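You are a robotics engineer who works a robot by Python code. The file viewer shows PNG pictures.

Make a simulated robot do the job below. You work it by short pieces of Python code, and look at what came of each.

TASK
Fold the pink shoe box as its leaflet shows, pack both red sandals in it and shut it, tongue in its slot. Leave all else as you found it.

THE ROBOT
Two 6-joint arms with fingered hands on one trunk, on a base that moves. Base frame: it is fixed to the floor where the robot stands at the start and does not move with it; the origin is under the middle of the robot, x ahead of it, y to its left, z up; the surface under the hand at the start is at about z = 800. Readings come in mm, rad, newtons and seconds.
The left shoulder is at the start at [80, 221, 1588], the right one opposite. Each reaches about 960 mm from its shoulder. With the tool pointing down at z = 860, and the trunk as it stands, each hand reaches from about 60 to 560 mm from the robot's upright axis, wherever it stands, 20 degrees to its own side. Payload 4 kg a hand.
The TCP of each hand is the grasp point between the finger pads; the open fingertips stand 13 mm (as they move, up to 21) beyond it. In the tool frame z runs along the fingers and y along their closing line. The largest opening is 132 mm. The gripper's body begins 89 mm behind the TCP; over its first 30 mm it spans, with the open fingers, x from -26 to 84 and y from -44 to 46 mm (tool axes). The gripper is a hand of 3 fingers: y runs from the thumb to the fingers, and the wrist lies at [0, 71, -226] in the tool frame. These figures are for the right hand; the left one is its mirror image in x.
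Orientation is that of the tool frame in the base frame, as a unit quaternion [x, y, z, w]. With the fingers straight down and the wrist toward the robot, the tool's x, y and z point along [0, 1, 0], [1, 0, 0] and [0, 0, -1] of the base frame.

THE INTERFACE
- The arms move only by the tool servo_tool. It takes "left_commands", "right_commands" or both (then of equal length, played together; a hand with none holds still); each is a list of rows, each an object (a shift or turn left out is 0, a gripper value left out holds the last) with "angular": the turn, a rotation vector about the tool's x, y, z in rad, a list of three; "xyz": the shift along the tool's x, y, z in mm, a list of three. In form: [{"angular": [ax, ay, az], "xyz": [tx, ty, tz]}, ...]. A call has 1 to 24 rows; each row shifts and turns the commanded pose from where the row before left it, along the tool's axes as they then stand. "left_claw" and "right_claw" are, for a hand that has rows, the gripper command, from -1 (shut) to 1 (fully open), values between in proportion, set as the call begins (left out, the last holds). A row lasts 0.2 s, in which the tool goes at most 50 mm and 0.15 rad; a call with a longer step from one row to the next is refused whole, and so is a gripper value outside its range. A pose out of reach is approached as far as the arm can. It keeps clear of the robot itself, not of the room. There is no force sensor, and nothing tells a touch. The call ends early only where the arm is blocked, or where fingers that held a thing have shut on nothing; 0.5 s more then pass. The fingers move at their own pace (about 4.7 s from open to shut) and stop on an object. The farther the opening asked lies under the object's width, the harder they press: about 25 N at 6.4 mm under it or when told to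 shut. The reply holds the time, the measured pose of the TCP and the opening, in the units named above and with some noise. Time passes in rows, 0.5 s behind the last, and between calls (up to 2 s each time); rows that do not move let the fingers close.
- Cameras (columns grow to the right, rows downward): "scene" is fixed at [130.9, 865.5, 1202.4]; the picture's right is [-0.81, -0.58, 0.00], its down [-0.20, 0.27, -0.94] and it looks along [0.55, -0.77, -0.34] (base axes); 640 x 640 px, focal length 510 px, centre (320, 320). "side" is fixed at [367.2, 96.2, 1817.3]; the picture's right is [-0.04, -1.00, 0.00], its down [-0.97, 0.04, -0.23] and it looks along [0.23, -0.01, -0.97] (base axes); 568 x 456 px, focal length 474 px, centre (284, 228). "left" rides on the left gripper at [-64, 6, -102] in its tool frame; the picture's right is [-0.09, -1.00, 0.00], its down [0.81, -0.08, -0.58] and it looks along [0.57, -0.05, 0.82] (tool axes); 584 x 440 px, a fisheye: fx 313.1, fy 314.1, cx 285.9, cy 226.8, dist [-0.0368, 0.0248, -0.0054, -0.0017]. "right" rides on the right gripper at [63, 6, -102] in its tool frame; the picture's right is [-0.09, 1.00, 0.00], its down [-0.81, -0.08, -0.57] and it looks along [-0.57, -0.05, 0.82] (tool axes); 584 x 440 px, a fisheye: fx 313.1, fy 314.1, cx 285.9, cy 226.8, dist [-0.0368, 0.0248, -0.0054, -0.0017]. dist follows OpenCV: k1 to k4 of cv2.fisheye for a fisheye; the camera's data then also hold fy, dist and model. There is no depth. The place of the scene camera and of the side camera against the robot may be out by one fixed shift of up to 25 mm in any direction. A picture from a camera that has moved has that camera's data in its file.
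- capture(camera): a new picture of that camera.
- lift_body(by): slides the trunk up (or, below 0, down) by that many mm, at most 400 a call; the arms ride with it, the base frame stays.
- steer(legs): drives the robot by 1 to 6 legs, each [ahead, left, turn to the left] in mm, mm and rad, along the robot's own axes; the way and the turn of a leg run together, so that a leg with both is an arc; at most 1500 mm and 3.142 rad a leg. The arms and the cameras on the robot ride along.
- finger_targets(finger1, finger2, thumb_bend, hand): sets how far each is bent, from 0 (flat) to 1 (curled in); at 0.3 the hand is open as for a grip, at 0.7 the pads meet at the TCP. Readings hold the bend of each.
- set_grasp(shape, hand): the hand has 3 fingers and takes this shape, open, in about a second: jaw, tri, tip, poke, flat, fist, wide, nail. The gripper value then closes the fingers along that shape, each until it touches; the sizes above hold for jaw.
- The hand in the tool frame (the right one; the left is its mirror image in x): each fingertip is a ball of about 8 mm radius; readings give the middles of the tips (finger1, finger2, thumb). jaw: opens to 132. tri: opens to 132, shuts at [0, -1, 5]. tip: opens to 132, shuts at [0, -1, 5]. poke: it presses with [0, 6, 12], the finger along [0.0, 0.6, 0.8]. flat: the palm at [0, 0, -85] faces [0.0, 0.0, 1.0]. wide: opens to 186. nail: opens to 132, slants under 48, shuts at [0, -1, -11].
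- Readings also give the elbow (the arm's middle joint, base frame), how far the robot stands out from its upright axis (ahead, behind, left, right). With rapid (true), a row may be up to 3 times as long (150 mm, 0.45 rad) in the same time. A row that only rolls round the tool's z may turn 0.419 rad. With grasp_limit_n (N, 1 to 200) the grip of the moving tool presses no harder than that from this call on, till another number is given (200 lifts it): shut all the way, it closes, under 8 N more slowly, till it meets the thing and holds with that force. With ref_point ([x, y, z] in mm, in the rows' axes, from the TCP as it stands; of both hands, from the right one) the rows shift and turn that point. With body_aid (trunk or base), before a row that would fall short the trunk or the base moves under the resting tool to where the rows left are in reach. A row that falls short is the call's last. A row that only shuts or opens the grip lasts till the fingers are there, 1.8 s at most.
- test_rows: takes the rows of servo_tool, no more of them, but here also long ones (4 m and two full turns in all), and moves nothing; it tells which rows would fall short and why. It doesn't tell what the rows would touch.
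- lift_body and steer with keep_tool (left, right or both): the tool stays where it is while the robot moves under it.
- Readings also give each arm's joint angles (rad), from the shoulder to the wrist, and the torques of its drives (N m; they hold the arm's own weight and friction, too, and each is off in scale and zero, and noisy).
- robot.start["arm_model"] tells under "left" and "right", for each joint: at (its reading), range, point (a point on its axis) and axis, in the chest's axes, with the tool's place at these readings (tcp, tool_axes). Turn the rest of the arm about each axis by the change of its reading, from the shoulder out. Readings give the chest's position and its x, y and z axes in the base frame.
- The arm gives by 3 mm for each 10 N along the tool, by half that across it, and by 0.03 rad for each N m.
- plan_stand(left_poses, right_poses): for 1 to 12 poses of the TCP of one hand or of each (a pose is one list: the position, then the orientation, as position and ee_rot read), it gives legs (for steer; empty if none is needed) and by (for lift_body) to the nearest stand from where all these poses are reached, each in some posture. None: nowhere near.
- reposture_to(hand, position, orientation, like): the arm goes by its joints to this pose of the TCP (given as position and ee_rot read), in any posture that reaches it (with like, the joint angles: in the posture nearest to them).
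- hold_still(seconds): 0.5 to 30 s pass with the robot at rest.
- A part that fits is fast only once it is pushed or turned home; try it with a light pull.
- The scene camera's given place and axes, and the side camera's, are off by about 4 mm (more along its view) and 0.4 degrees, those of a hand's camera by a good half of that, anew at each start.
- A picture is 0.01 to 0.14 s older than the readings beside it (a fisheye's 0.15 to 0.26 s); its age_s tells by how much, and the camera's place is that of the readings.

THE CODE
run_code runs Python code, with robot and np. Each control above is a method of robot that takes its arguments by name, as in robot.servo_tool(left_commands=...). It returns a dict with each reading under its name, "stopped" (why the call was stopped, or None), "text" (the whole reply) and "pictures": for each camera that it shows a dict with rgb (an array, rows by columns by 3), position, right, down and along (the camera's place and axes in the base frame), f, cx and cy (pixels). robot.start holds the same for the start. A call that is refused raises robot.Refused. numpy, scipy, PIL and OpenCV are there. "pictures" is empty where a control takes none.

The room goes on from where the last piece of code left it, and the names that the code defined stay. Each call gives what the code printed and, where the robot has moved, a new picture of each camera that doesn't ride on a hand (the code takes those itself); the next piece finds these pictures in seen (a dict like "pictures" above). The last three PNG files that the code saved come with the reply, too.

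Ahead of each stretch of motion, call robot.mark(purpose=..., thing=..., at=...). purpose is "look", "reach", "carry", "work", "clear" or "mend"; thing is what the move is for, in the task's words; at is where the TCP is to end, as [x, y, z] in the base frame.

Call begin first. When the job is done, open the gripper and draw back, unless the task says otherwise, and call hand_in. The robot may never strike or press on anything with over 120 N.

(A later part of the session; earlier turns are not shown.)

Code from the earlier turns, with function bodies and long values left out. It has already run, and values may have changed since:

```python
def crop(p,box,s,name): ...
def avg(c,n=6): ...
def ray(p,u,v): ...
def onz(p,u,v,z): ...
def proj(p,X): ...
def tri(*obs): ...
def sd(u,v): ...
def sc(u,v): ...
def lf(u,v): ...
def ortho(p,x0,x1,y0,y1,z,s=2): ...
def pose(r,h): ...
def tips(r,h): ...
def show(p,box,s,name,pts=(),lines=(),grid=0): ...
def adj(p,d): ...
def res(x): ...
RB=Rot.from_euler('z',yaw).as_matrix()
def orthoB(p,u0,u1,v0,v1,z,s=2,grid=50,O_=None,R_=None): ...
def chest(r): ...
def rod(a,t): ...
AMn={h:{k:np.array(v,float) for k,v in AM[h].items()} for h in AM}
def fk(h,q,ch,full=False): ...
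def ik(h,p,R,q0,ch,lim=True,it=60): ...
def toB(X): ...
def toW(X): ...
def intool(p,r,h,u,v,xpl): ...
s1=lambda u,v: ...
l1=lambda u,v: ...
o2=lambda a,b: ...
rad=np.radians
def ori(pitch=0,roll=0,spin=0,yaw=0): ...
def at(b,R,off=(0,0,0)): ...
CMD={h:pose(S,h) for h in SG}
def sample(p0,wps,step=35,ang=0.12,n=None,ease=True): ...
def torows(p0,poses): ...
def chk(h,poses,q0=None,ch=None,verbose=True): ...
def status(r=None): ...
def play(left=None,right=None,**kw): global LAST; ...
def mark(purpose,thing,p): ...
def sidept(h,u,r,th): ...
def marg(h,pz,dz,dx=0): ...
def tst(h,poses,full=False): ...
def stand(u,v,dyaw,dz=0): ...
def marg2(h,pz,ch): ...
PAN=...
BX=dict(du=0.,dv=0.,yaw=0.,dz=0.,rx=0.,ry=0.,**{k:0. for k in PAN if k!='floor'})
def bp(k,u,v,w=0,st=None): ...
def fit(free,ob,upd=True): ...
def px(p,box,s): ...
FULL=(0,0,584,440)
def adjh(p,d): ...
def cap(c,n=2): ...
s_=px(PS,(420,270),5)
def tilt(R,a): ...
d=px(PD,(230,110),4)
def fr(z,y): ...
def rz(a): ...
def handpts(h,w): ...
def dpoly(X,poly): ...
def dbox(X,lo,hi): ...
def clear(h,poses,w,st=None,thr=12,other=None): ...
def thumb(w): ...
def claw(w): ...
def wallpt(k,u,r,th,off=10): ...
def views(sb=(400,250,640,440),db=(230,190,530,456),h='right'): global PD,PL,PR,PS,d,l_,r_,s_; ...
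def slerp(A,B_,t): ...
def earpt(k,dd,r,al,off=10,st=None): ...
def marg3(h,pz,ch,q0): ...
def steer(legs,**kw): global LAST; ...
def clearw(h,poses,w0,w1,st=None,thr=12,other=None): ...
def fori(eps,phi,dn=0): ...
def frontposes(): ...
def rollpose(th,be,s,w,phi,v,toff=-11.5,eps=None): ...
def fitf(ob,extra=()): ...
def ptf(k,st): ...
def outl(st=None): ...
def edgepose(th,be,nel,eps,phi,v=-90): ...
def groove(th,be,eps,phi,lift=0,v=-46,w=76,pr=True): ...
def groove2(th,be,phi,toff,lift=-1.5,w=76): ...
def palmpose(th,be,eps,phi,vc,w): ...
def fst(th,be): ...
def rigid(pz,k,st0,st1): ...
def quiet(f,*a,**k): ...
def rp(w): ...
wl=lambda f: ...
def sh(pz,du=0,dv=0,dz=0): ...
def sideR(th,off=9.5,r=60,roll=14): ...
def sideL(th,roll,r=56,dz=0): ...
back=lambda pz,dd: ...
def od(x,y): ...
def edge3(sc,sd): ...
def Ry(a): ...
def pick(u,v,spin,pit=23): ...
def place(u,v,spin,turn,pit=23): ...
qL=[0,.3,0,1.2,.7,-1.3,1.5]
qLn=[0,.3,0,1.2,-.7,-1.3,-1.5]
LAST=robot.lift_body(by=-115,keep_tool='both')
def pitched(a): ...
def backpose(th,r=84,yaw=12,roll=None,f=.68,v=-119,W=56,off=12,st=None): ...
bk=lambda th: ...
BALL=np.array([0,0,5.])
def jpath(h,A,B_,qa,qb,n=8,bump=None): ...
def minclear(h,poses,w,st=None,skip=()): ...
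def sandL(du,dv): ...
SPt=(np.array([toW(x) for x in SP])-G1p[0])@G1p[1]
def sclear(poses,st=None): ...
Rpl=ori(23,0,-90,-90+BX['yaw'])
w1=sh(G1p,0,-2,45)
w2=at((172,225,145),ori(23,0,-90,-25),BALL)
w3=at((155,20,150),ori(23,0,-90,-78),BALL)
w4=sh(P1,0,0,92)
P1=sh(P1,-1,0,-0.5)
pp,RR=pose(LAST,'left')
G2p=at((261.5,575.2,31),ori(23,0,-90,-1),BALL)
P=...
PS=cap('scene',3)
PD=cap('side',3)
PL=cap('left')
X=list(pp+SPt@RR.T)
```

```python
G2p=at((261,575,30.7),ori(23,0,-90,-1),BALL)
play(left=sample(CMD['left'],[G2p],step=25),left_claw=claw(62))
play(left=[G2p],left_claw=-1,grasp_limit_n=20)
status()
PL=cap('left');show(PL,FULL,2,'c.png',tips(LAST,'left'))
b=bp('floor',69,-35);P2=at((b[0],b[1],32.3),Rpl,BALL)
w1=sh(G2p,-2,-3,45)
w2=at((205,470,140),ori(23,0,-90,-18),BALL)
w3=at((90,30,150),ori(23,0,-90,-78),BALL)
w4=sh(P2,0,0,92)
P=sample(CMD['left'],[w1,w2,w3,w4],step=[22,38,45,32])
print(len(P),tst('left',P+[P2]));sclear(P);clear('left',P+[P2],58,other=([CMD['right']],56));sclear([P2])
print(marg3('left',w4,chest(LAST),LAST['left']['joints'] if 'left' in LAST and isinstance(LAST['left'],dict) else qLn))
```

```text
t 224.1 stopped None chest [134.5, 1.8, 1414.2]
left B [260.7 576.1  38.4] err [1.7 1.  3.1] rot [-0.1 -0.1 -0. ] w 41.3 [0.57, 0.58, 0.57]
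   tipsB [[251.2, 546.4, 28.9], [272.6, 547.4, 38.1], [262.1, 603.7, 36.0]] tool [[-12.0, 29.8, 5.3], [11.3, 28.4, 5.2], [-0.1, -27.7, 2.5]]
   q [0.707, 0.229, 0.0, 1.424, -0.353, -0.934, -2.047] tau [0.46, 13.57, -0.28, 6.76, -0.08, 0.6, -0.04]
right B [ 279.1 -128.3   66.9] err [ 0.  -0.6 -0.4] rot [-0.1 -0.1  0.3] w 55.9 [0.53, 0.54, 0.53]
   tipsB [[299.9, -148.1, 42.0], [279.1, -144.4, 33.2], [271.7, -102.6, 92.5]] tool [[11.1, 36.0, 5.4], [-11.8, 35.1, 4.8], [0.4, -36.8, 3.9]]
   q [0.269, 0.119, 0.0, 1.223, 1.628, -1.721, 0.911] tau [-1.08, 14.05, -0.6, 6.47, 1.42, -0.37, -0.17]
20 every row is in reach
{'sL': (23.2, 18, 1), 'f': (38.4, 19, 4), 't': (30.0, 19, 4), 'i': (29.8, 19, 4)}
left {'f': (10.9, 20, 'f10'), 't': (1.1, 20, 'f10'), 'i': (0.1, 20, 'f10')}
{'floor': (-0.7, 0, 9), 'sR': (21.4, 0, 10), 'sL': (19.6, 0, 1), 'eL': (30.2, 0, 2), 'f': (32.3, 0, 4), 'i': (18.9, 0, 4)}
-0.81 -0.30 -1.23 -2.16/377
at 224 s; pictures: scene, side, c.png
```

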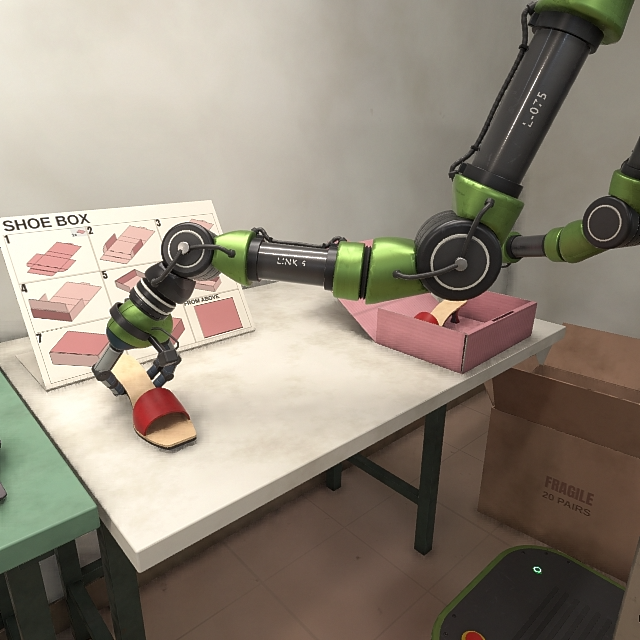

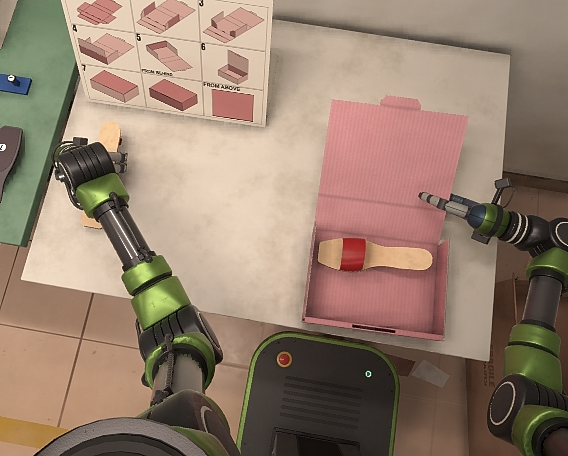

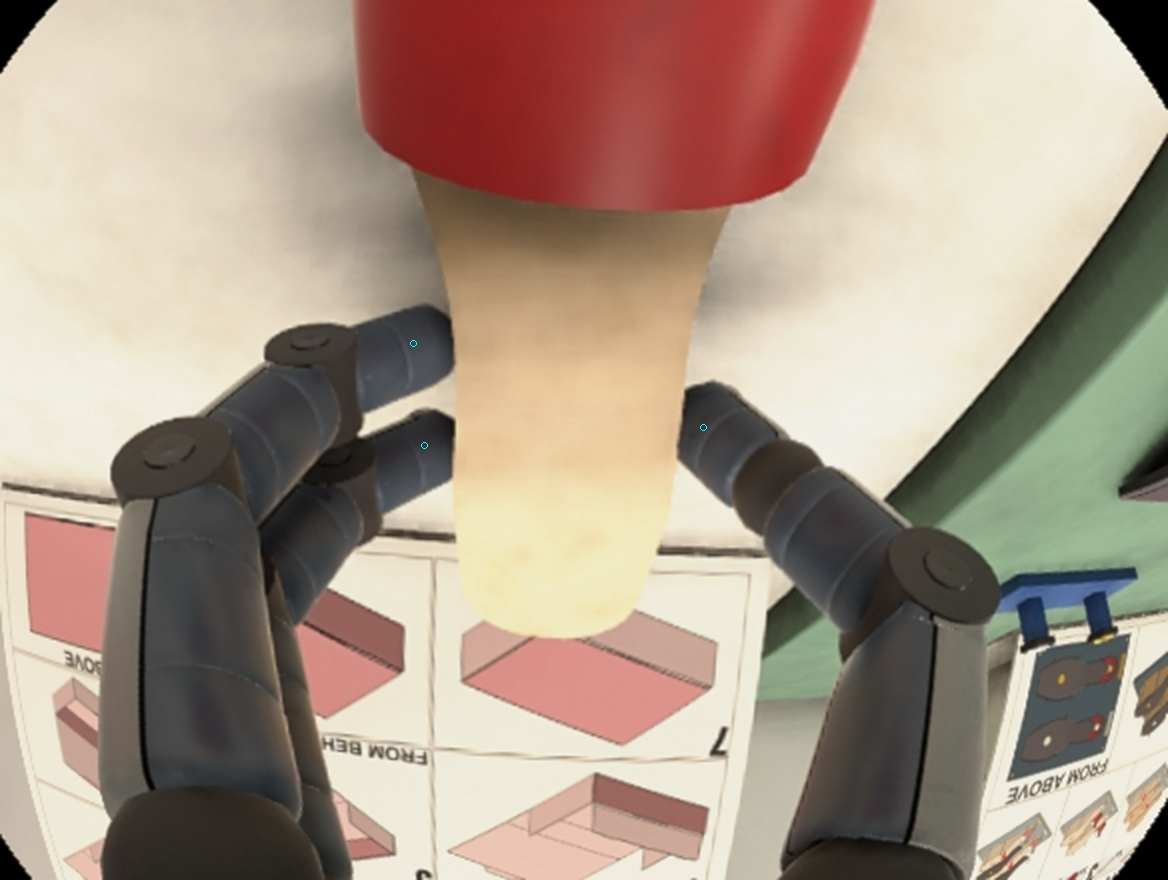

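```python
b=bp('floor',72.5,-35);P2=at((b[0],b[1],33),Rpl,BALL);w4=sh(P2,0,0,92)
P=sample(CMD['left'],[w1,w2,w3,w4],step=[22,38,45,32])
assert tst('left',P+[P2])=='every row is in reach'
mark('carry','far red sandal',P2)
play(left=P)
status()
PS=cap('scene',3);PD=cap('side',3);PL=cap('left')
pp,RR=pose(LAST,'left');X=list(pp+SPt@RR.T)
show(PS,(300,150,600,400),4,'a.png',X,outl());show(PD,(230,100,530,366),4,'b.png',X,outl());show(PL,FULL,2,'c.png',X,outl())
```

```text
t 229.3 stopped None chest [132.7, -0.1, 1415.0]
left B [ 71.2 -66.6 130.7] err [2.2 1.2 1.1] rot [-0.1 -0.2 -0.1] w 41.3 [0.57, 0.59, 0.58]
   tipsB [[41.2, -58.5, 121.0], [45.2, -80.3, 130.6], [98.9, -66.6, 128.5]] tool [[-12.0, 29.8, 5.3], [11.9, 26.4, 5.1], [-0.1, -27.7, 2.5]]
   q [-0.792, -0.297, 0.0, 2.264, -0.288, -1.225, -2.185] tau [1.05, 2.96, 0.05, 7.63, -0.06, 0.74, -0.08]
right B [ 279.7 -129.2   67.4] err [ 0.6 -1.4  0.1] rot [ 0.1 -0.2  0.3] w 55.9 [0.53, 0.54, 0.53]
   tipsB [[300.6, -148.8, 42.4], [279.7, -145.2, 33.7], [272.3, -103.6, 93.1]] tool [[11.1, 36.0, 5.4], [-11.8, 35.1, 4.8], [0.4, -36.8, 3.9]]
   q [0.269, 0.122, 0.0, 1.222, 1.628, -1.721, 0.909] tau [-1.22, 14.76, -0.54, 6.51, 1.47, -0.36, -0.14]
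at 229 s; pictures: scene, side, a.png, b.png, c.png
```

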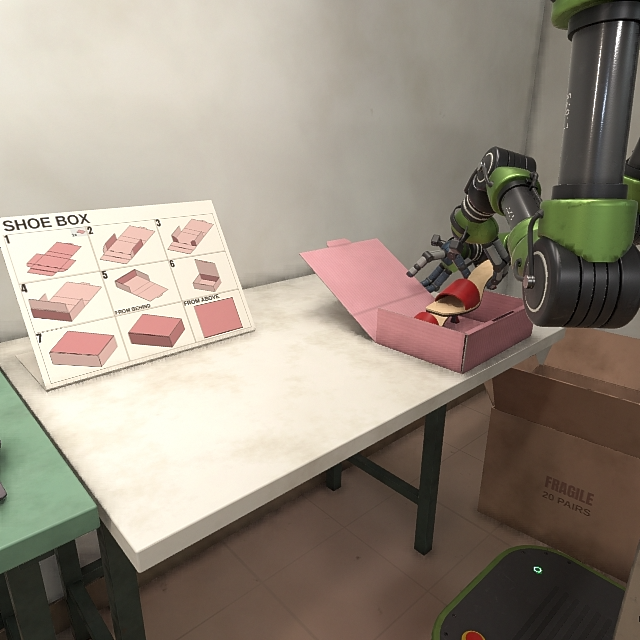

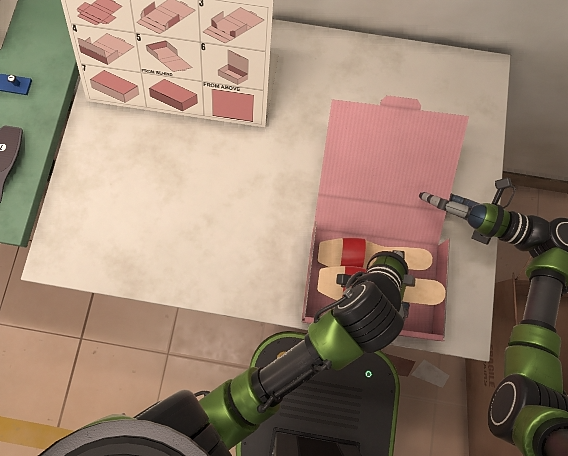

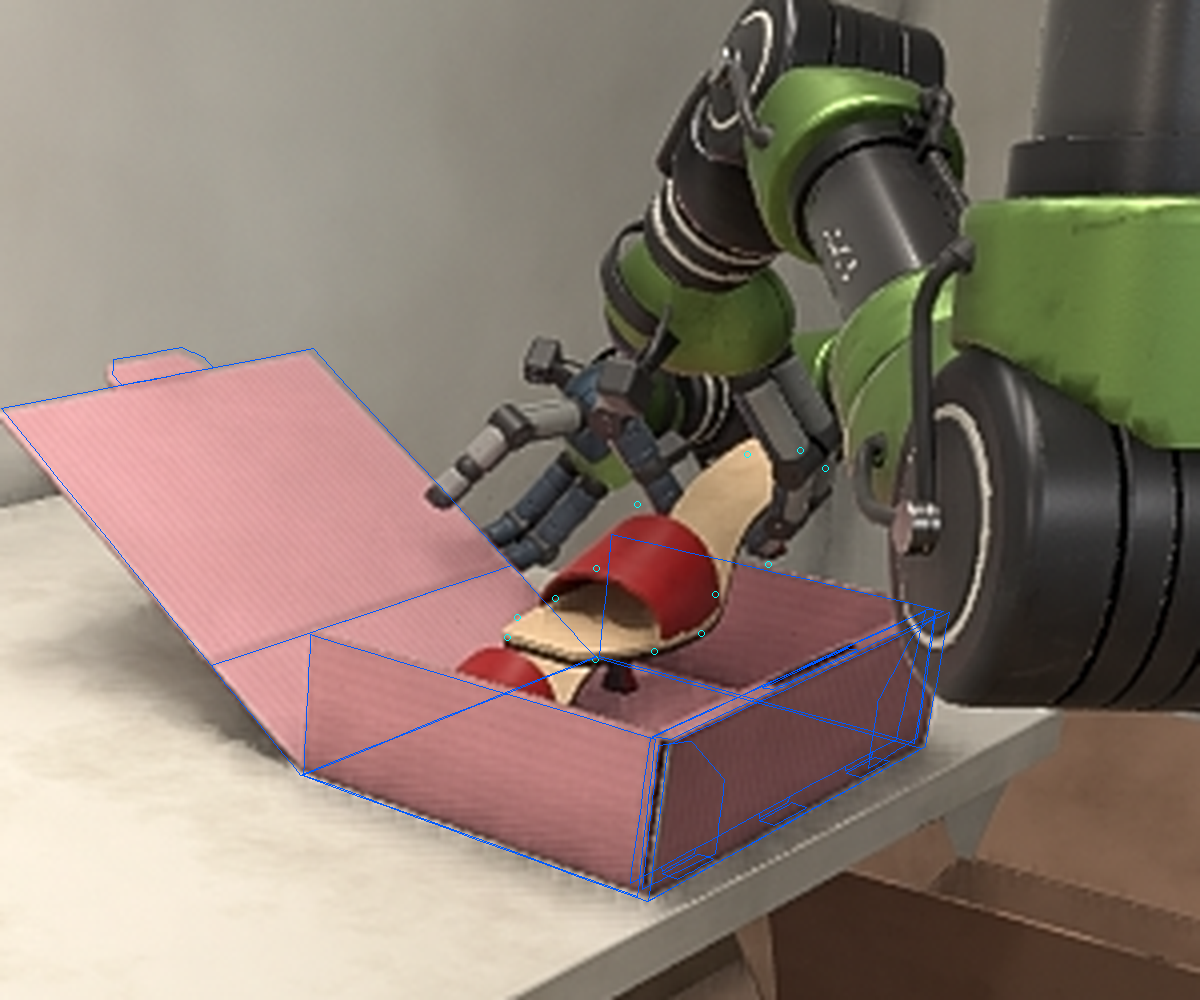

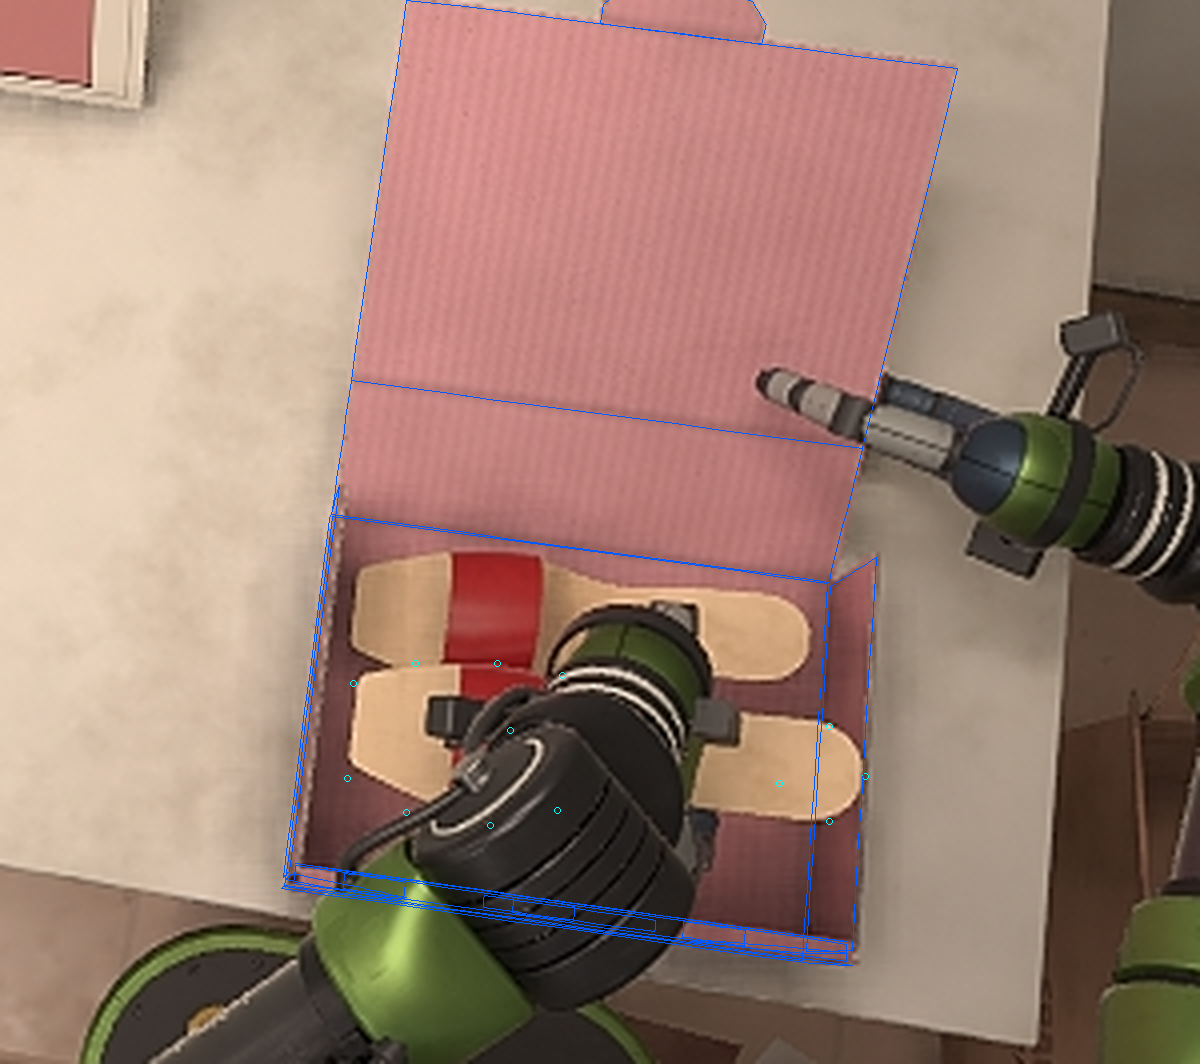

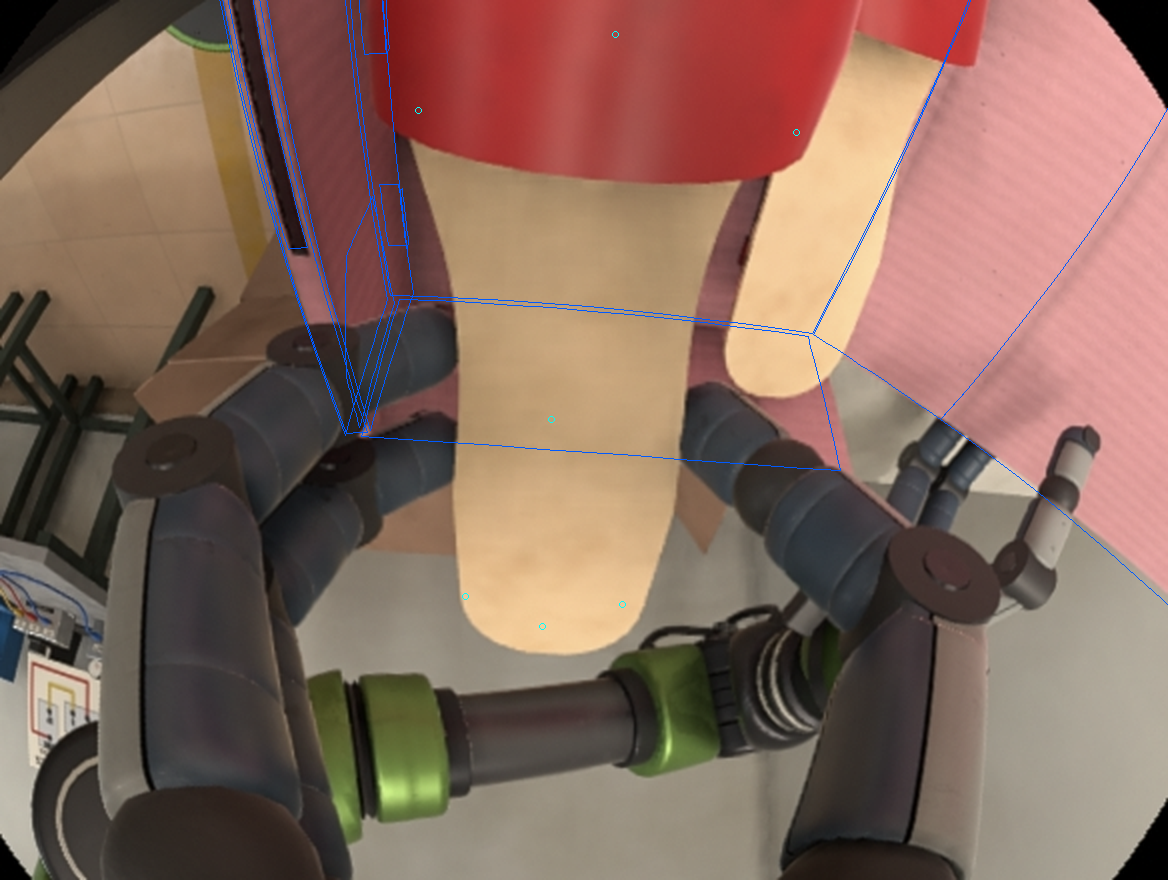

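```python
def lidpinch(b,l,r=252,v=-74,psi=0,tl=0,off=0,st=None):
    s=dict(st or BX,b=b,l=l);Rk,t=ptf('l',s)
    e=Rk[:,0];vv=Rk[:,1];n=-Rk[:,2]
    z=np.cos(rad(psi))*vv-np.sin(rad(psi))*e
    y=np.cos(rad(tl))*n-np.sin(rad(tl))*z;z=np.cos(rad(tl))*z+np.sin(rad(tl))*n
    return at(bp('l',198+r,v,-off,s),fr(z,y),BALL)
qRn=np.array([0.269, 0.122, 0.0, 1.222, 1.628, -1.721, 0.909])
for psi in(-20,-10,0,10):
    print(psi,[marg3('right',lidpinch(b,l,psi=psi),chest(LAST),qRn) for b,l in((34,0),(50,3),(64,11),(72,30),(76,55),(80,84))])
```

```text
-20 [' 0.14  0.58 -2.24  0.66/717!', ' 0.14  0.61 -2.40  0.30/716!', ' 0.15  0.52 -2.47 -0.10/702 ', ' 0.17  0.26 -2.54 -0.42/637 ', ' 0.20  0.07 -2.50 -1.12/583 ', ' 0.25 -0.10 -2.17 -1.85/557 ']
-10 [' 0.15  0.63 -2.33  0.78/717!', ' 0.16  0.67 -2.43  0.31/717!', ' 0.17  0.49 -2.45  0.07/687 ', ' 0.20  0.22 -2.51 -0.27/607 ', ' 0.25  0.00 -2.46 -0.98/547 ', ' 0.32 -0.19 -2.11 -1.75/529 ']
0 [' 0.15  0.68 -2.44  0.91/717!', ' 0.15  0.71 -2.46  0.36/716!', ' 0.17  0.49 -2.46  0.21/672 ', ' 0.21  0.20 -2.50 -0.13/577 ', ' 0.28 -0.06 -2.42 -0.85/508 ', ' 0.38 -0.28 -2.03 -1.67/500 ']
10 [' 0.15  0.73 -2.60  1.18/717!', ' 0.14  0.74 -2.50  0.40/714!', ' 0.16  0.50 -2.47  0.33/658 ', ' 0.21  0.18 -2.50  0.01/546 ', ' 0.29 -0.12 -2.38 -0.74/468 ', ' 0.43 -0.39 -1.94 -1.58/472 ']
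at 229 s; pictures: none, as the robot has not moved
```

```python
print((RB.T@CMD['right'][1]).round(2))
F2=np.array([-12,36,5.])
def lidpush(b,l,r,R,v=-116,gap=0,w=56,st=None,verbose=False):
    s=dict(st or BX,b=b,l=l);Rk,t=ptf('l',s);nm,Pt,rr=handpts('right',w);fi=np.array([n[0]=='f' for n in nm])
    off=40.
    for it in range(40):
        p,_=at(bp('l',198+r,v,-off,s),R,(-12,w/2+8,5));X=toB(p+Pt@R.T);D=dpoly((X-t)@Rk,PAN['l'][3])-rr-.75
        m=D[fi].min()
        if m<.02:break
        off-=m
    j=np.where(fi)[0][D[fi].argmin()];k=np.where(~fi)[0][D[~fi].argmin()]
    pz=at(bp('l',198+r,v,-off-gap,s),R,(-12,w/2+8,5))
    if verbose:print(f'b{b} l{l} off {off:.1f} contact {nm[j]} {Pt[j].round(0)} other {nm[k]} {D[k]:.1f} thumb',((toB(p+R@[0,-w/2-9,4])-t)@Rk-[198,0,0]).round(0),marg3('right',pz,chest(LAST),qRn),toB(pz[0]).round(0))
    return pz
for b,l,r,o in[(34,0,245,(15,62,-90,-8)),(45,1,247,(8,62,-90,-4)),(55,5,249,(2,62,-90,0)),(64,11,250,(-3,62,-90,3)),(70,25,247,(0,60,-90,3)),(73,42,244,(5,55,-90,0)),(75,60,241,(8,48,-90,-8)),(77,78,238,(10,42,-90,-16)),(80,90,236,(10,38,-90,-22)),(89,91,235,(10,35,-90,-25))]:
    lidpush(b,l,r,ori(*o),verbose=True)
st=dict(BX,b=64,l=11)
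c=bp('l',473.5,0,0,st);print(c)
qLn=np.array(LAST['left_joint angles'])
for phi in(0,10,20):
    print(phi,[marg3('left',at(c+[-10,0,-5],fori(e,-phi),BALL),chest(LAST),qL) for e in(40,50,60,75,90)])
print(qL)
```

```text
[[ 0.9  0.2  0.4]
 [-0.2 -0.6  0.8]
 [ 0.4 -0.8 -0.5]]
b34 l0 off 16.4 contact f21 [-12.  46. -22.] other th2 26.0 thumb [296. -88.  29.]  0.21  0.45 -1.47  1.25/672  [ 421. -132.  158.]
b45 l1 off 14.3 contact f21 [-12.  45. -16.] other th2 25.9 thumb [305. -85.  21.]  0.22  0.47 -1.62  1.47/657  [ 393. -131.  200.]
b55 l5 off 11.2 contact f21 [-12.  45. -16.] other th2 28.0 thumb [312. -83.  10.]  0.23  0.45 -1.75  1.68/634  [ 350. -130.  240.]
b64 l11 off 8.8 contact f22 [-12.  36.   5.] other th2 30.2 thumb [315. -82.  -3.]  0.24  0.39 -1.84  1.87/602  [ 297. -130.  267.]
b70 l25 off 8.7 contact f22 [-12.  36.   5.] other th2 32.8 thumb [309. -80. -26.]  0.28  0.19 -1.82  1.97/528  [ 230. -132.  276.]
b73 l42 off 9.3 contact f22 [-12.  43. -12.] other th2 40.6 thumb [294. -76. -47.]  0.34 -0.04 -1.78  1.95/452  [ 170. -132.  262.]
b75 l60 off 8.8 contact f22 [-12.  36.   5.] other th2 52.4 thumb [267. -72. -62.]  0.39 -0.29 -1.71  1.83/391  [ 122. -132.  228.]
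b77 l78 off 8.7 contact f22 [-12.  36.   5.] other th2 56.8 thumb [235. -70. -67.]  0.40 -0.50 -1.58  1.65/370  [  89. -132.  181.]
b80 l90 off 8.7 contact f22 [-12.  36.   5.] other th2 51.4 thumb [212. -70. -61.]  0.36 -0.61 -1.43  1.54/377  [  75. -133.  141.]
b89 l91 off 8.8 contact f22 [-12.  36.   5.] other th2 43.4 thumb [198. -69. -53.]  0.33 -0.67 -1.33  1.48/385  [  61. -133.  113.]
[279.7 -28.1 260.3]
0 ['-0.57  0.33 -2.33  0.60/452 ', '-0.63  0.23 -2.16  0.58/430 ', '-0.68  0.13 -1.97  0.58/416 ', '-0.76 -0.01 -1.65  0.65/415 ', '-0.81 -0.11 -1.33  0.80/435 ']
10 ['-0.49  0.28 -2.28  0.51/434 ', '-0.54  0.18 -2.11  0.46/411 ', '-0.59  0.07 -1.90  0.44/397 ', '-0.66 -0.08 -1.55  0.46/395 ', '-0.72 -0.18 -1.19  0.57/416 ']
20 ['-0.40  0.24 -2.22  0.41/426 ', '-0.44  0.14 -2.05  0.33/403 ', '-0.48  0.03 -1.85  0.28/388 ', '-0.54 -0.12 -1.48  0.24/385 ', '-0.59 -0.23 -1.09  0.28/404 ']
[0, 0.3, 0, 1.2, 0.7, -1.3, 1.5]
at 229 s; pictures: none, as the robot has not moved
```

```python
RO=lambda a,yaw=-10,roll=56: rz(yaw)@Ry(a)@ori(0,roll,-90)
RS=[(35,0,118,RO(27)),(42,0,146,RO(30)),(55,2,150,RO(34,-8)),(68,7,150,RO(38,-6)),(81,12,150,RO(42,-4))]
RW=[lidpush(b,l,r,R,verbose=True) for b,l,r,R in RS]
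PRr=sample(CMD['right'],RW,step=18)
print(len(PRr),tst('right',PRr))
for (b,l,r,R),pz in zip(RS,RW):clear('right',[pz],56,st=dict(BX,b=b,l=l),other=([P2],41),thr=20)
st=dict(BX,b=81,l=12);clear('left',[P2,sh(P2,0,10,60)],58,st=st,thr=60)
c=bp('l',473.5,0,0,st);print(c)
for phi in(0,10):
    print(phi,[marg3('left',at(c+[-10,0,10],fori(e,-phi),BALL),chest(LAST),qL) for e in(55,60,65,75,90)])
print(ik('left',*at(c+[-10,0,10],fori(65,0),BALL),qL,chest(LAST))[0].round(2), AMn['left']['range'].round(2).tolist())
```

```text
b35 l0 off 16.4 contact f21 [-12.  45. -16.] other th2 27.8 thumb [145. -73.  38.]  0.25  0.17 -1.70  0.92/634  [ 302. -127.   87.]
b42 l0 off 16.9 contact f21 [-12.  46. -22.] other th2 24.8 thumb [177. -73.  35.]  0.24  0.18 -1.70  0.95/619  [ 315. -126.  118.]
b55 l2 off 16.6 contact f21 [-12.  45. -16.] other th2 19.2 thumb [189. -72.  29.]  0.26  0.11 -1.74  0.98/586  [ 290. -127.  148.]
b68 l7 off 15.7 contact f21 [-12.  45. -16.] other th2 10.6 thumb [198. -73.  20.]  0.29  0.02 -1.81  0.99/550  [ 252. -128.  170.]
b81 l12 off 14.2 contact f21 [-12.  45. -16.] other th2 0.9 thumb [205. -73.  11.]  0.33 -0.08 -1.89  0.96/518  [ 209. -129.  182.]
12 every row is in reach
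right {'l': (0.0, 0, 'f21')}
right {'l': (0.0, 0, 'f21')}
right {'l': (0.0, 0, 'f21')}
right {'l': (0.0, 0, 'f21')}
right {'l': (0.0, 0, 'f21')}
left {'table': (20.3, 0, 'f12'), 'floor': (21.2, 0, 'f12'), 'sL': (53.2, 0, 'cam'), 'eR': (38.5, 0, 'f22'), 'f': (14.4, 0, 'f10'), 't': (4.6, 0, 'f10'), 'i': (3.7, 0, 'f10')}
[196.3 -30.7 274. ]
0 ['-0.82  0.09 -2.23  0.67/355 ', '-0.85  0.04 -2.13  0.68/351 ', '-0.89 -0.01 -2.02  0.70/350 ', '-0.96 -0.11 -1.82  0.76/355 ', '-1.04 -0.22 -1.52  0.91/380 ']
10 ['-0.72  0.02 -2.15  0.56/332 ', '-0.76 -0.03 -2.04  0.55/327 ', '-0.79 -0.09 -1.93  0.56/326 ', '-0.86 -0.20 -1.69  0.60/331 ', '-0.95 -0.31 -1.36  0.73/357 ']
[-0.9 -0.   0.   2.3 -0.4 -2.   0.7] [[-1.87, 1.87], [-1.15, 2.16], [0.0, 0.0], [0.03, 2.57], [-2.86, 2.86], [-2.01, 2.01], [-3.0, 3.0]]
at 229 s; pictures: scene, side
```

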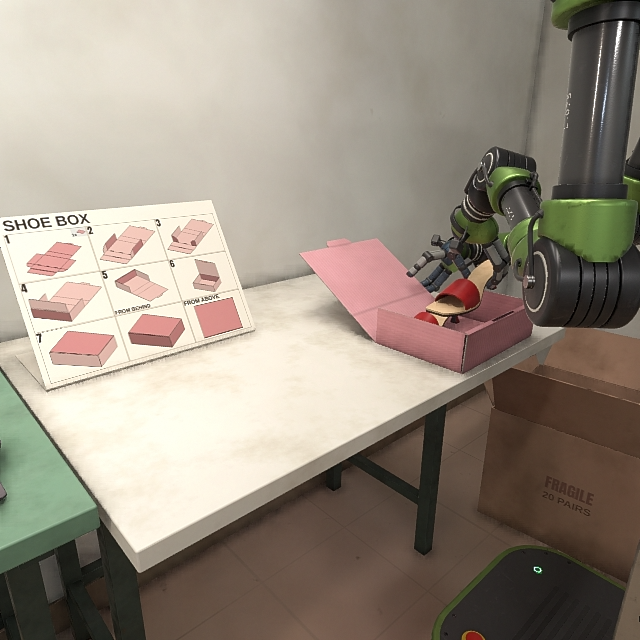

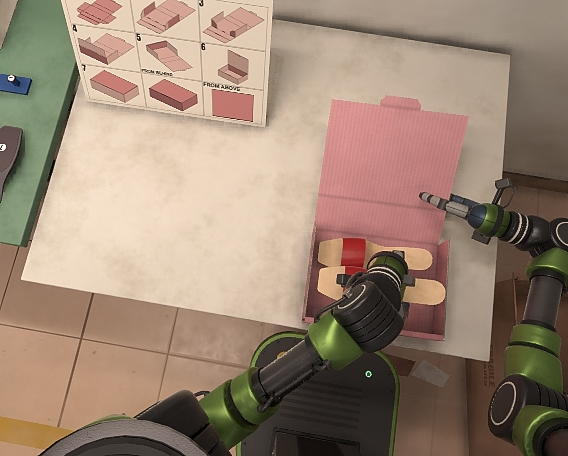

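```python
RS=[(35,0,118,RO(27)),(42,0,146,RO(31)),(55,2,150,RO(37,-9)),(68,7,150,RO(44,-8)),(81,12,150,RO(51,-7))]
RW=[lidpush(b,l,r,R,verbose=True) for b,l,r,R in RS]
ch=chest(LAST);print(ch)
for dz in(100,150,200):
    c2=(np.array(ch[0])+[0,0,dz],)+tuple(ch[1:])
    print(dz,[marg3('left',at(c+[-10,0,10],fori(e,0),BALL),c2,qL) for e in(45,50,55,60,75,90)])
    print('   ',marg3('right',RW[-1],c2,qRn),marg3('right',lidpush(89,91,190,ori(10,35,-90,-25)),c2,qRn),marg3('left',at((-18,-80,40),ori(30,0,-90),BALL),c2,qLn))
```

```text
b35 l0 off 16.4 contact f21 [-12.  45. -16.] other th2 27.8 thumb [145. -73.  38.]  0.25  0.17 -1.70  0.92/634  [ 302. -127.   87.]
b42 l0 off 17.0 contact f21 [-12.  46. -22.] other th2 25.2 thumb [176. -73.  35.]  0.24  0.17 -1.70  0.93/619  [ 314. -126.  118.]
b55 l2 off 17.2 contact f21 [-12.  46. -22.] other th2 19.7 thumb [187. -72.  29.]  0.26  0.09 -1.73  0.93/582  [ 289. -126.  147.]
b68 l7 off 16.8 contact f21 [-12.  45. -16.] other th2 12.6 thumb [194. -71.  22.]  0.29 -0.02 -1.78  0.87/543  [ 250. -127.  169.]
b81 l12 off 16.0 contact f21 [-12.  45. -16.] other th2 5.1 thumb [199. -70.  15.]  0.33 -0.14 -1.85  0.77/512  [ 207. -128.  179.]
(array([ 132.7,   -0.1, 1415. ]), array([[ 1. ,  0.2,  0. ],
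       [-0.2,  1. , -0. ],
       [-0. ,  0. ,  1. ]]))
100 ['-0.74  0.02 -2.10  0.73/412 ', '-0.78 -0.03 -2.01  0.74/407 ', '-0.82 -0.07 -1.91  0.76/405 ', '-0.85 -0.11 -1.82  0.78/405 ', '-0.96 -0.22 -1.53  0.91/420 ', '-1.04 -0.28 -1.30  1.12/454 ']
     0.33 -0.09 -1.87  0.46/591   0.24 -0.49 -1.20  1.29/493  -1.43 -0.03 -2.04 -0.04/592 
150 ['-0.74 -0.03 -1.94  0.74/440 ', '-0.78 -0.08 -1.85  0.76/437 ', '-0.82 -0.12 -1.76  0.79/436 ', '-0.85 -0.15 -1.67  0.82/438 ', '-0.96 -0.24 -1.40  0.99/457 ', '-1.04 -0.27 -1.19  1.23/494 ']
     0.33 -0.03 -1.86  0.29/634   0.24 -0.44 -1.18  1.14/540  -1.43  0.02 -1.90  0.05/633 
200 ['-0.74 -0.07 -1.80  0.75/472 ', '-0.78 -0.11 -1.71  0.78/470 ', '-0.82 -0.14 -1.61  0.82/471 ', '-0.85 -0.17 -1.52  0.86/473 ', '-0.96 -0.24 -1.28  1.06/496 ', '-1.04 -0.25 -1.10  1.34/536 ']
     0.33  0.07 -1.85  0.09/677   0.24 -0.37 -1.16  0.99/588  -1.43  0.11 -1.74  0.14/675
at 229 s; pictures: none, as the robot has not moved
```

```python
b=bp('floor',71,-35);P2=at((b[0],b[1],32),Rpl,BALL)
PLf=sample(CMD['left'],[sh(P2,0,0,14),P2],step=[28,8])
R0_=lidpush(34,0,138,RO(27),w=66,gap=3)
PR0=sample(CMD['right'],[R0_],n=len(PLf))
clear('right',PR0,66,st=dict(BX,b=34),thr=20)
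play(left=PLf,right=PR0,right_claw=claw(66))
status()
PL=cap('left');show(PL,FULL,2,'c.png',tips(LAST,'left'))
PD=cap('side',3);show(PD,(230,100,530,366),4,'b.png',[],outl())
e=(pose(LAST,'left')[0]-CMD['left'][0])@RB
if abs(e[2])<3.5 and 37<LAST['left_grip_width']<45:
    RS=[(42,0,146,RO(31)),(55,2,150,RO(37,-9)),(68,7,150,RO(44,-8)),(81,12,150,RO(51,-7))]
    RW=[lidpush(b,l,r,R,w=66) for b,l,r,R in RS]
    PRr=sample(CMD['right'],RW,step=16)
    assert tst('right',PRr)=='every row is in reach'
    mark('work','lid of the pink shoe box',RW[-1])
    play(right=PRr)
    BX.update(b=81,l=12);status()
    views((320,100,600,400),(230,100,530,366),'left')
```

```text
right {'b': (7.3, 0, 'f21'), 'l': (2.3, 5, 'f21')}
t 231.8 stopped None chest [132.9, -0.1, 1415.1]
left B [ 69.8 -67.3  40.1] err [2.3 0.5 3.5] rot [ 0.1 -0.  -0.2] w 41.3 [0.57, 0.59, 0.57]
   tipsB [[39.8, -59.2, 30.5], [43.8, -81.0, 40.0], [97.5, -67.4, 37.8]] tool [[-12.0, 29.8, 5.3], [11.9, 26.4, 5.1], [-0.1, -27.7, 2.5]]
   q [-0.799, -0.337, 0.0, 2.023, -0.339, -0.962, -2.082] tau [0.37, 2.17, -0.22, 5.96, 0.06, 0.46, -0.04]
right B [ 321.5 -124.2   97.3] err [ 0.3 -1.   0.7] rot [-0.1  0.1  0. ] w 65.3 [0.5, 0.5, 0.5]
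   tipsB [[345.4, -146.8, 69.3], [323.9, -143.4, 58.4], [311.2, -94.9, 126.4]] tool [[11.8, 41.2, 6.0], [-12.5, 41.2, 5.6], [-0.3, -42.4, 4.0]]
   q [0.236, 0.209, 0.0, 1.194, 1.644, -1.689, 0.935] tau [-1.18, 16.31, -0.65, 7.11, 1.5, -0.26, -0.13]
t 234.5 stopped None chest [132.3, -0.1, 1415.1]
left B [ 69.6 -67.3  40. ] err [2.1 0.5 3.4] rot [-0.   0.  -0.2] w 41.3 [0.57, 0.59, 0.58]
   tipsB [[39.6, -59.2, 30.5], [43.6, -81.0, 40.0], [97.3, -67.4, 37.6]] tool [[-12.0, 29.8, 5.3], [11.9, 26.4, 5.1], [-0.1, -27.7, 2.5]]
   q [-0.798, -0.337, 0.0, 2.023, -0.333, -0.963, -2.084] tau [0.32, 2.59, -0.36, 6.75, -0.24, 0.7, -0.04]
right B [ 205.2 -126.7  182.2] err [ 0.3 -2.   0.2] rot [ 0.1 -0.2  0.2] w 65.6 [0.5, 0.5, 0.5]
   tipsB [[239.4, -148.9, 167.8], [224.1, -147.3, 149.0], [182.7, -96.8, 202.7]] tool [[11.8, 41.2, 6.0], [-12.5, 41.2, 5.6], [-0.3, -42.4, 4.0]]
   q [0.333, -0.15, 0.0, 1.798, 1.663, -1.855, 0.775] tau [-1.47, 8.49, -0.68, 6.75, 1.72, -0.36, -0.13]
at 235 s; pictures: scene, side, a.png, b.png, c.png
```

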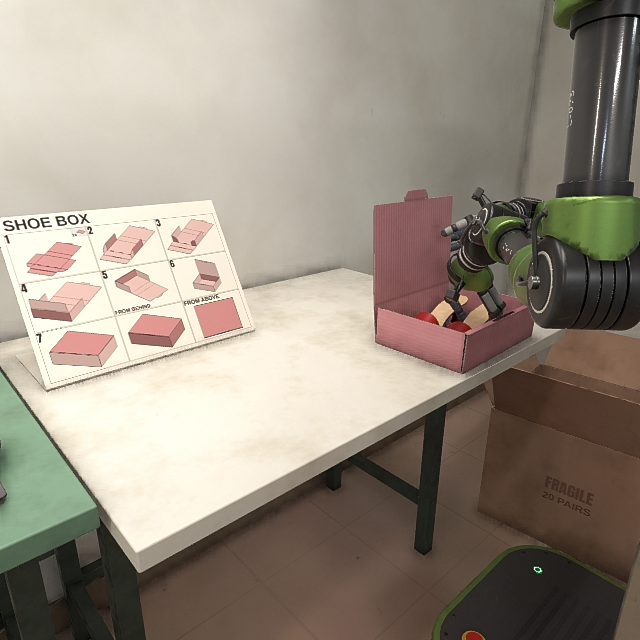

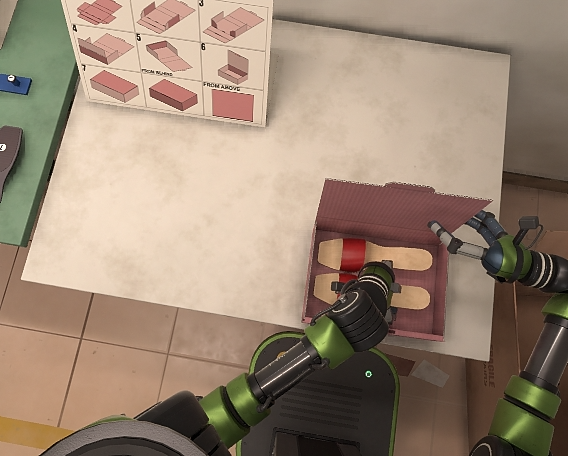

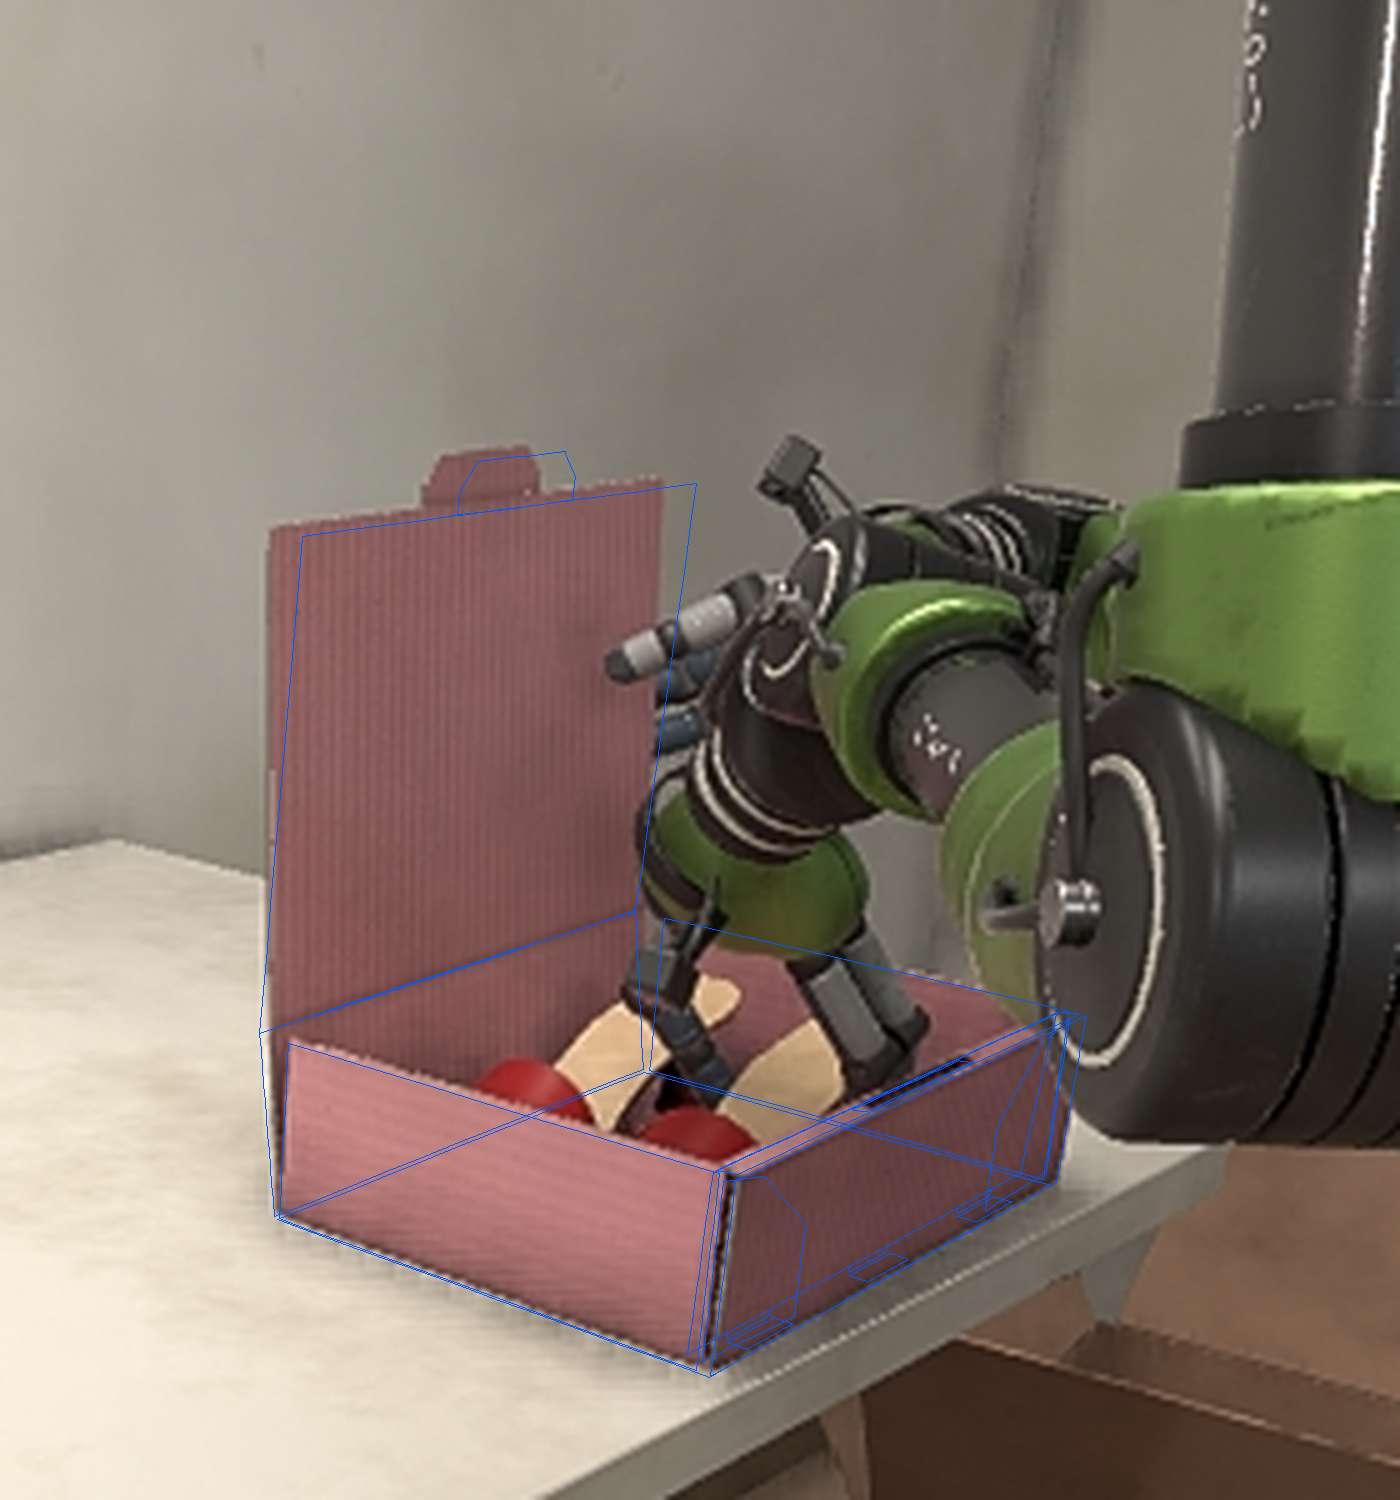

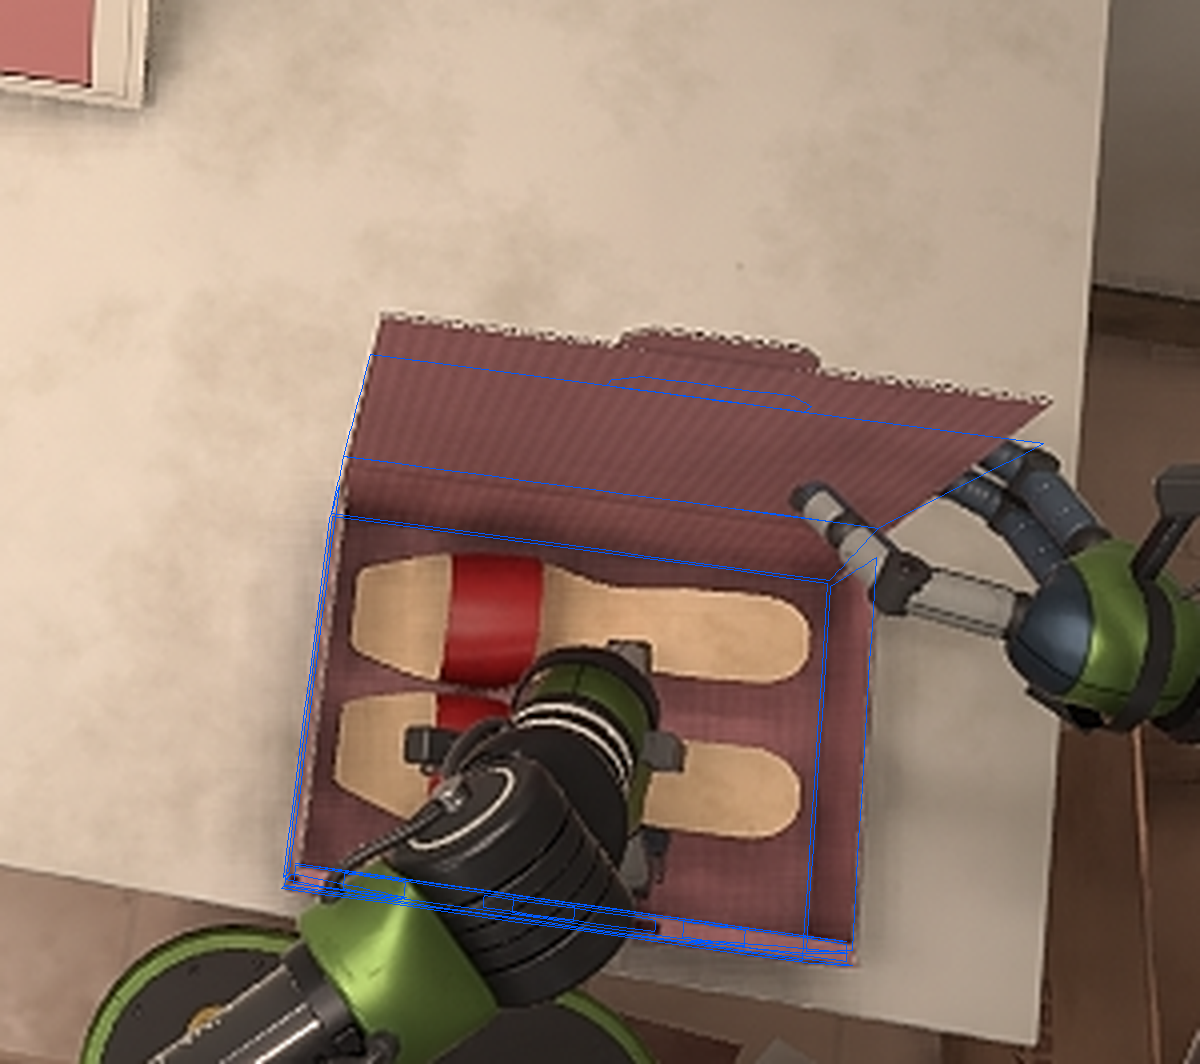

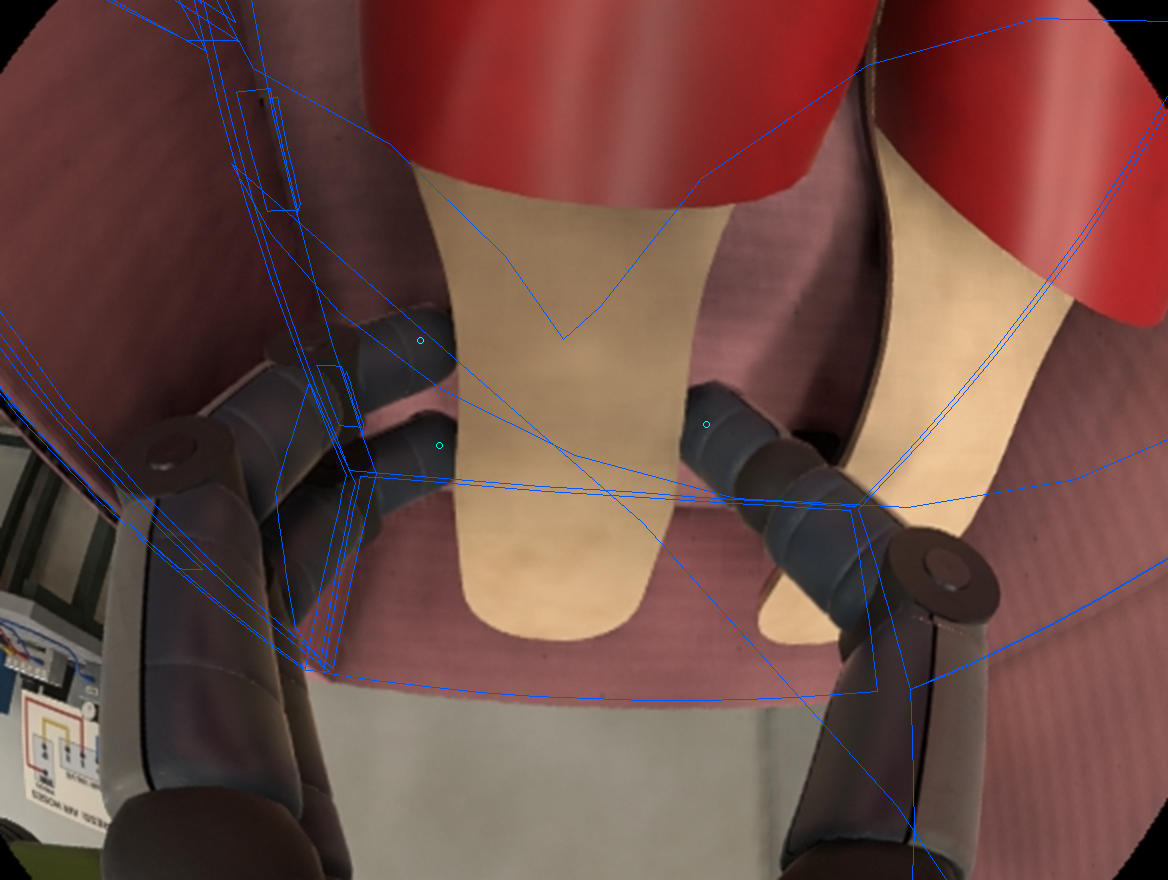

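```python
fit(['b','l'],[(('l',473.5,136),d(381,316)),(('l',473.5,-136),d(1053,402)),(('l',473.5,136),s_(270,527)),(('l',473.5,-136),s_(663,478)),(('l',275,-136),d(874,538))])
mark('clear','far red sandal',sh(P2,0,0,150))
play(left=[P2]*3,left_claw=claw(58))
print(LAST['left_grip_width'],LAST['left_fingertips'])
assert LAST['left_grip_width']>53
LAST=robot.lift_body(by=150,keep_tool='right')
CMD['left']=pose(LAST,'left')
status()
views((320,100,600,400),(230,100,530,366),'right')
```

```text
{'b': 85.0, 'l': 1.5} res [[-1.2, -0.3], [-1.8, 0.3], [-0.4, 0.7], [0.1, 0.3], [1.0, 0.1]]
58.0 [[-12.0, 37.3, 4.7], [12.1, 36.1, 5.2], [0.4, -37.8, 4.0]]
t 239.0 stopped None chest [131.5, 0.4, 1562.3]
left B [ 70.6 -67.  187.9] err [0. 0. 0.] rot [0. 0. 0.] w 58.0 [0.52, 0.53, 0.52]
   tipsB [[33.1, -58.9, 178.8], [34.9, -81.2, 187.7], [108.4, -67.9, 184.5]] tool [[-12.0, 37.3, 4.7], [12.1, 36.1, 5.2], [0.4, -37.8, 4.0]]
   q [-0.796, -0.337, 0.0, 2.026, -0.335, -0.965, -2.086] tau [0.29, 2.07, -0.47, 7.01, -0.06, 0.45, -0.08]
right B [ 204.4 -126.6  182.4] err [-0.5 -2.   0.4] rot [ 0.2 -0.1  0.3] w 65.8 [0.5, 0.5, 0.5]
   tipsB [[238.6, -148.8, 167.9], [223.8, -147.3, 149.0], [181.9, -96.9, 203.0]] tool [[11.8, 41.2, 6.0], [-12.3, 41.6, 5.9], [-0.3, -42.4, 4.0]]
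   q [0.335, -0.049, 0.0, 1.25, 1.529, -1.869, 0.307] tau [-1.4, 9.64, -0.67, 6.04, 1.41, -0.7, -0.16]
at 239 s; pictures: scene, side, a.png, b.png, c.png
```

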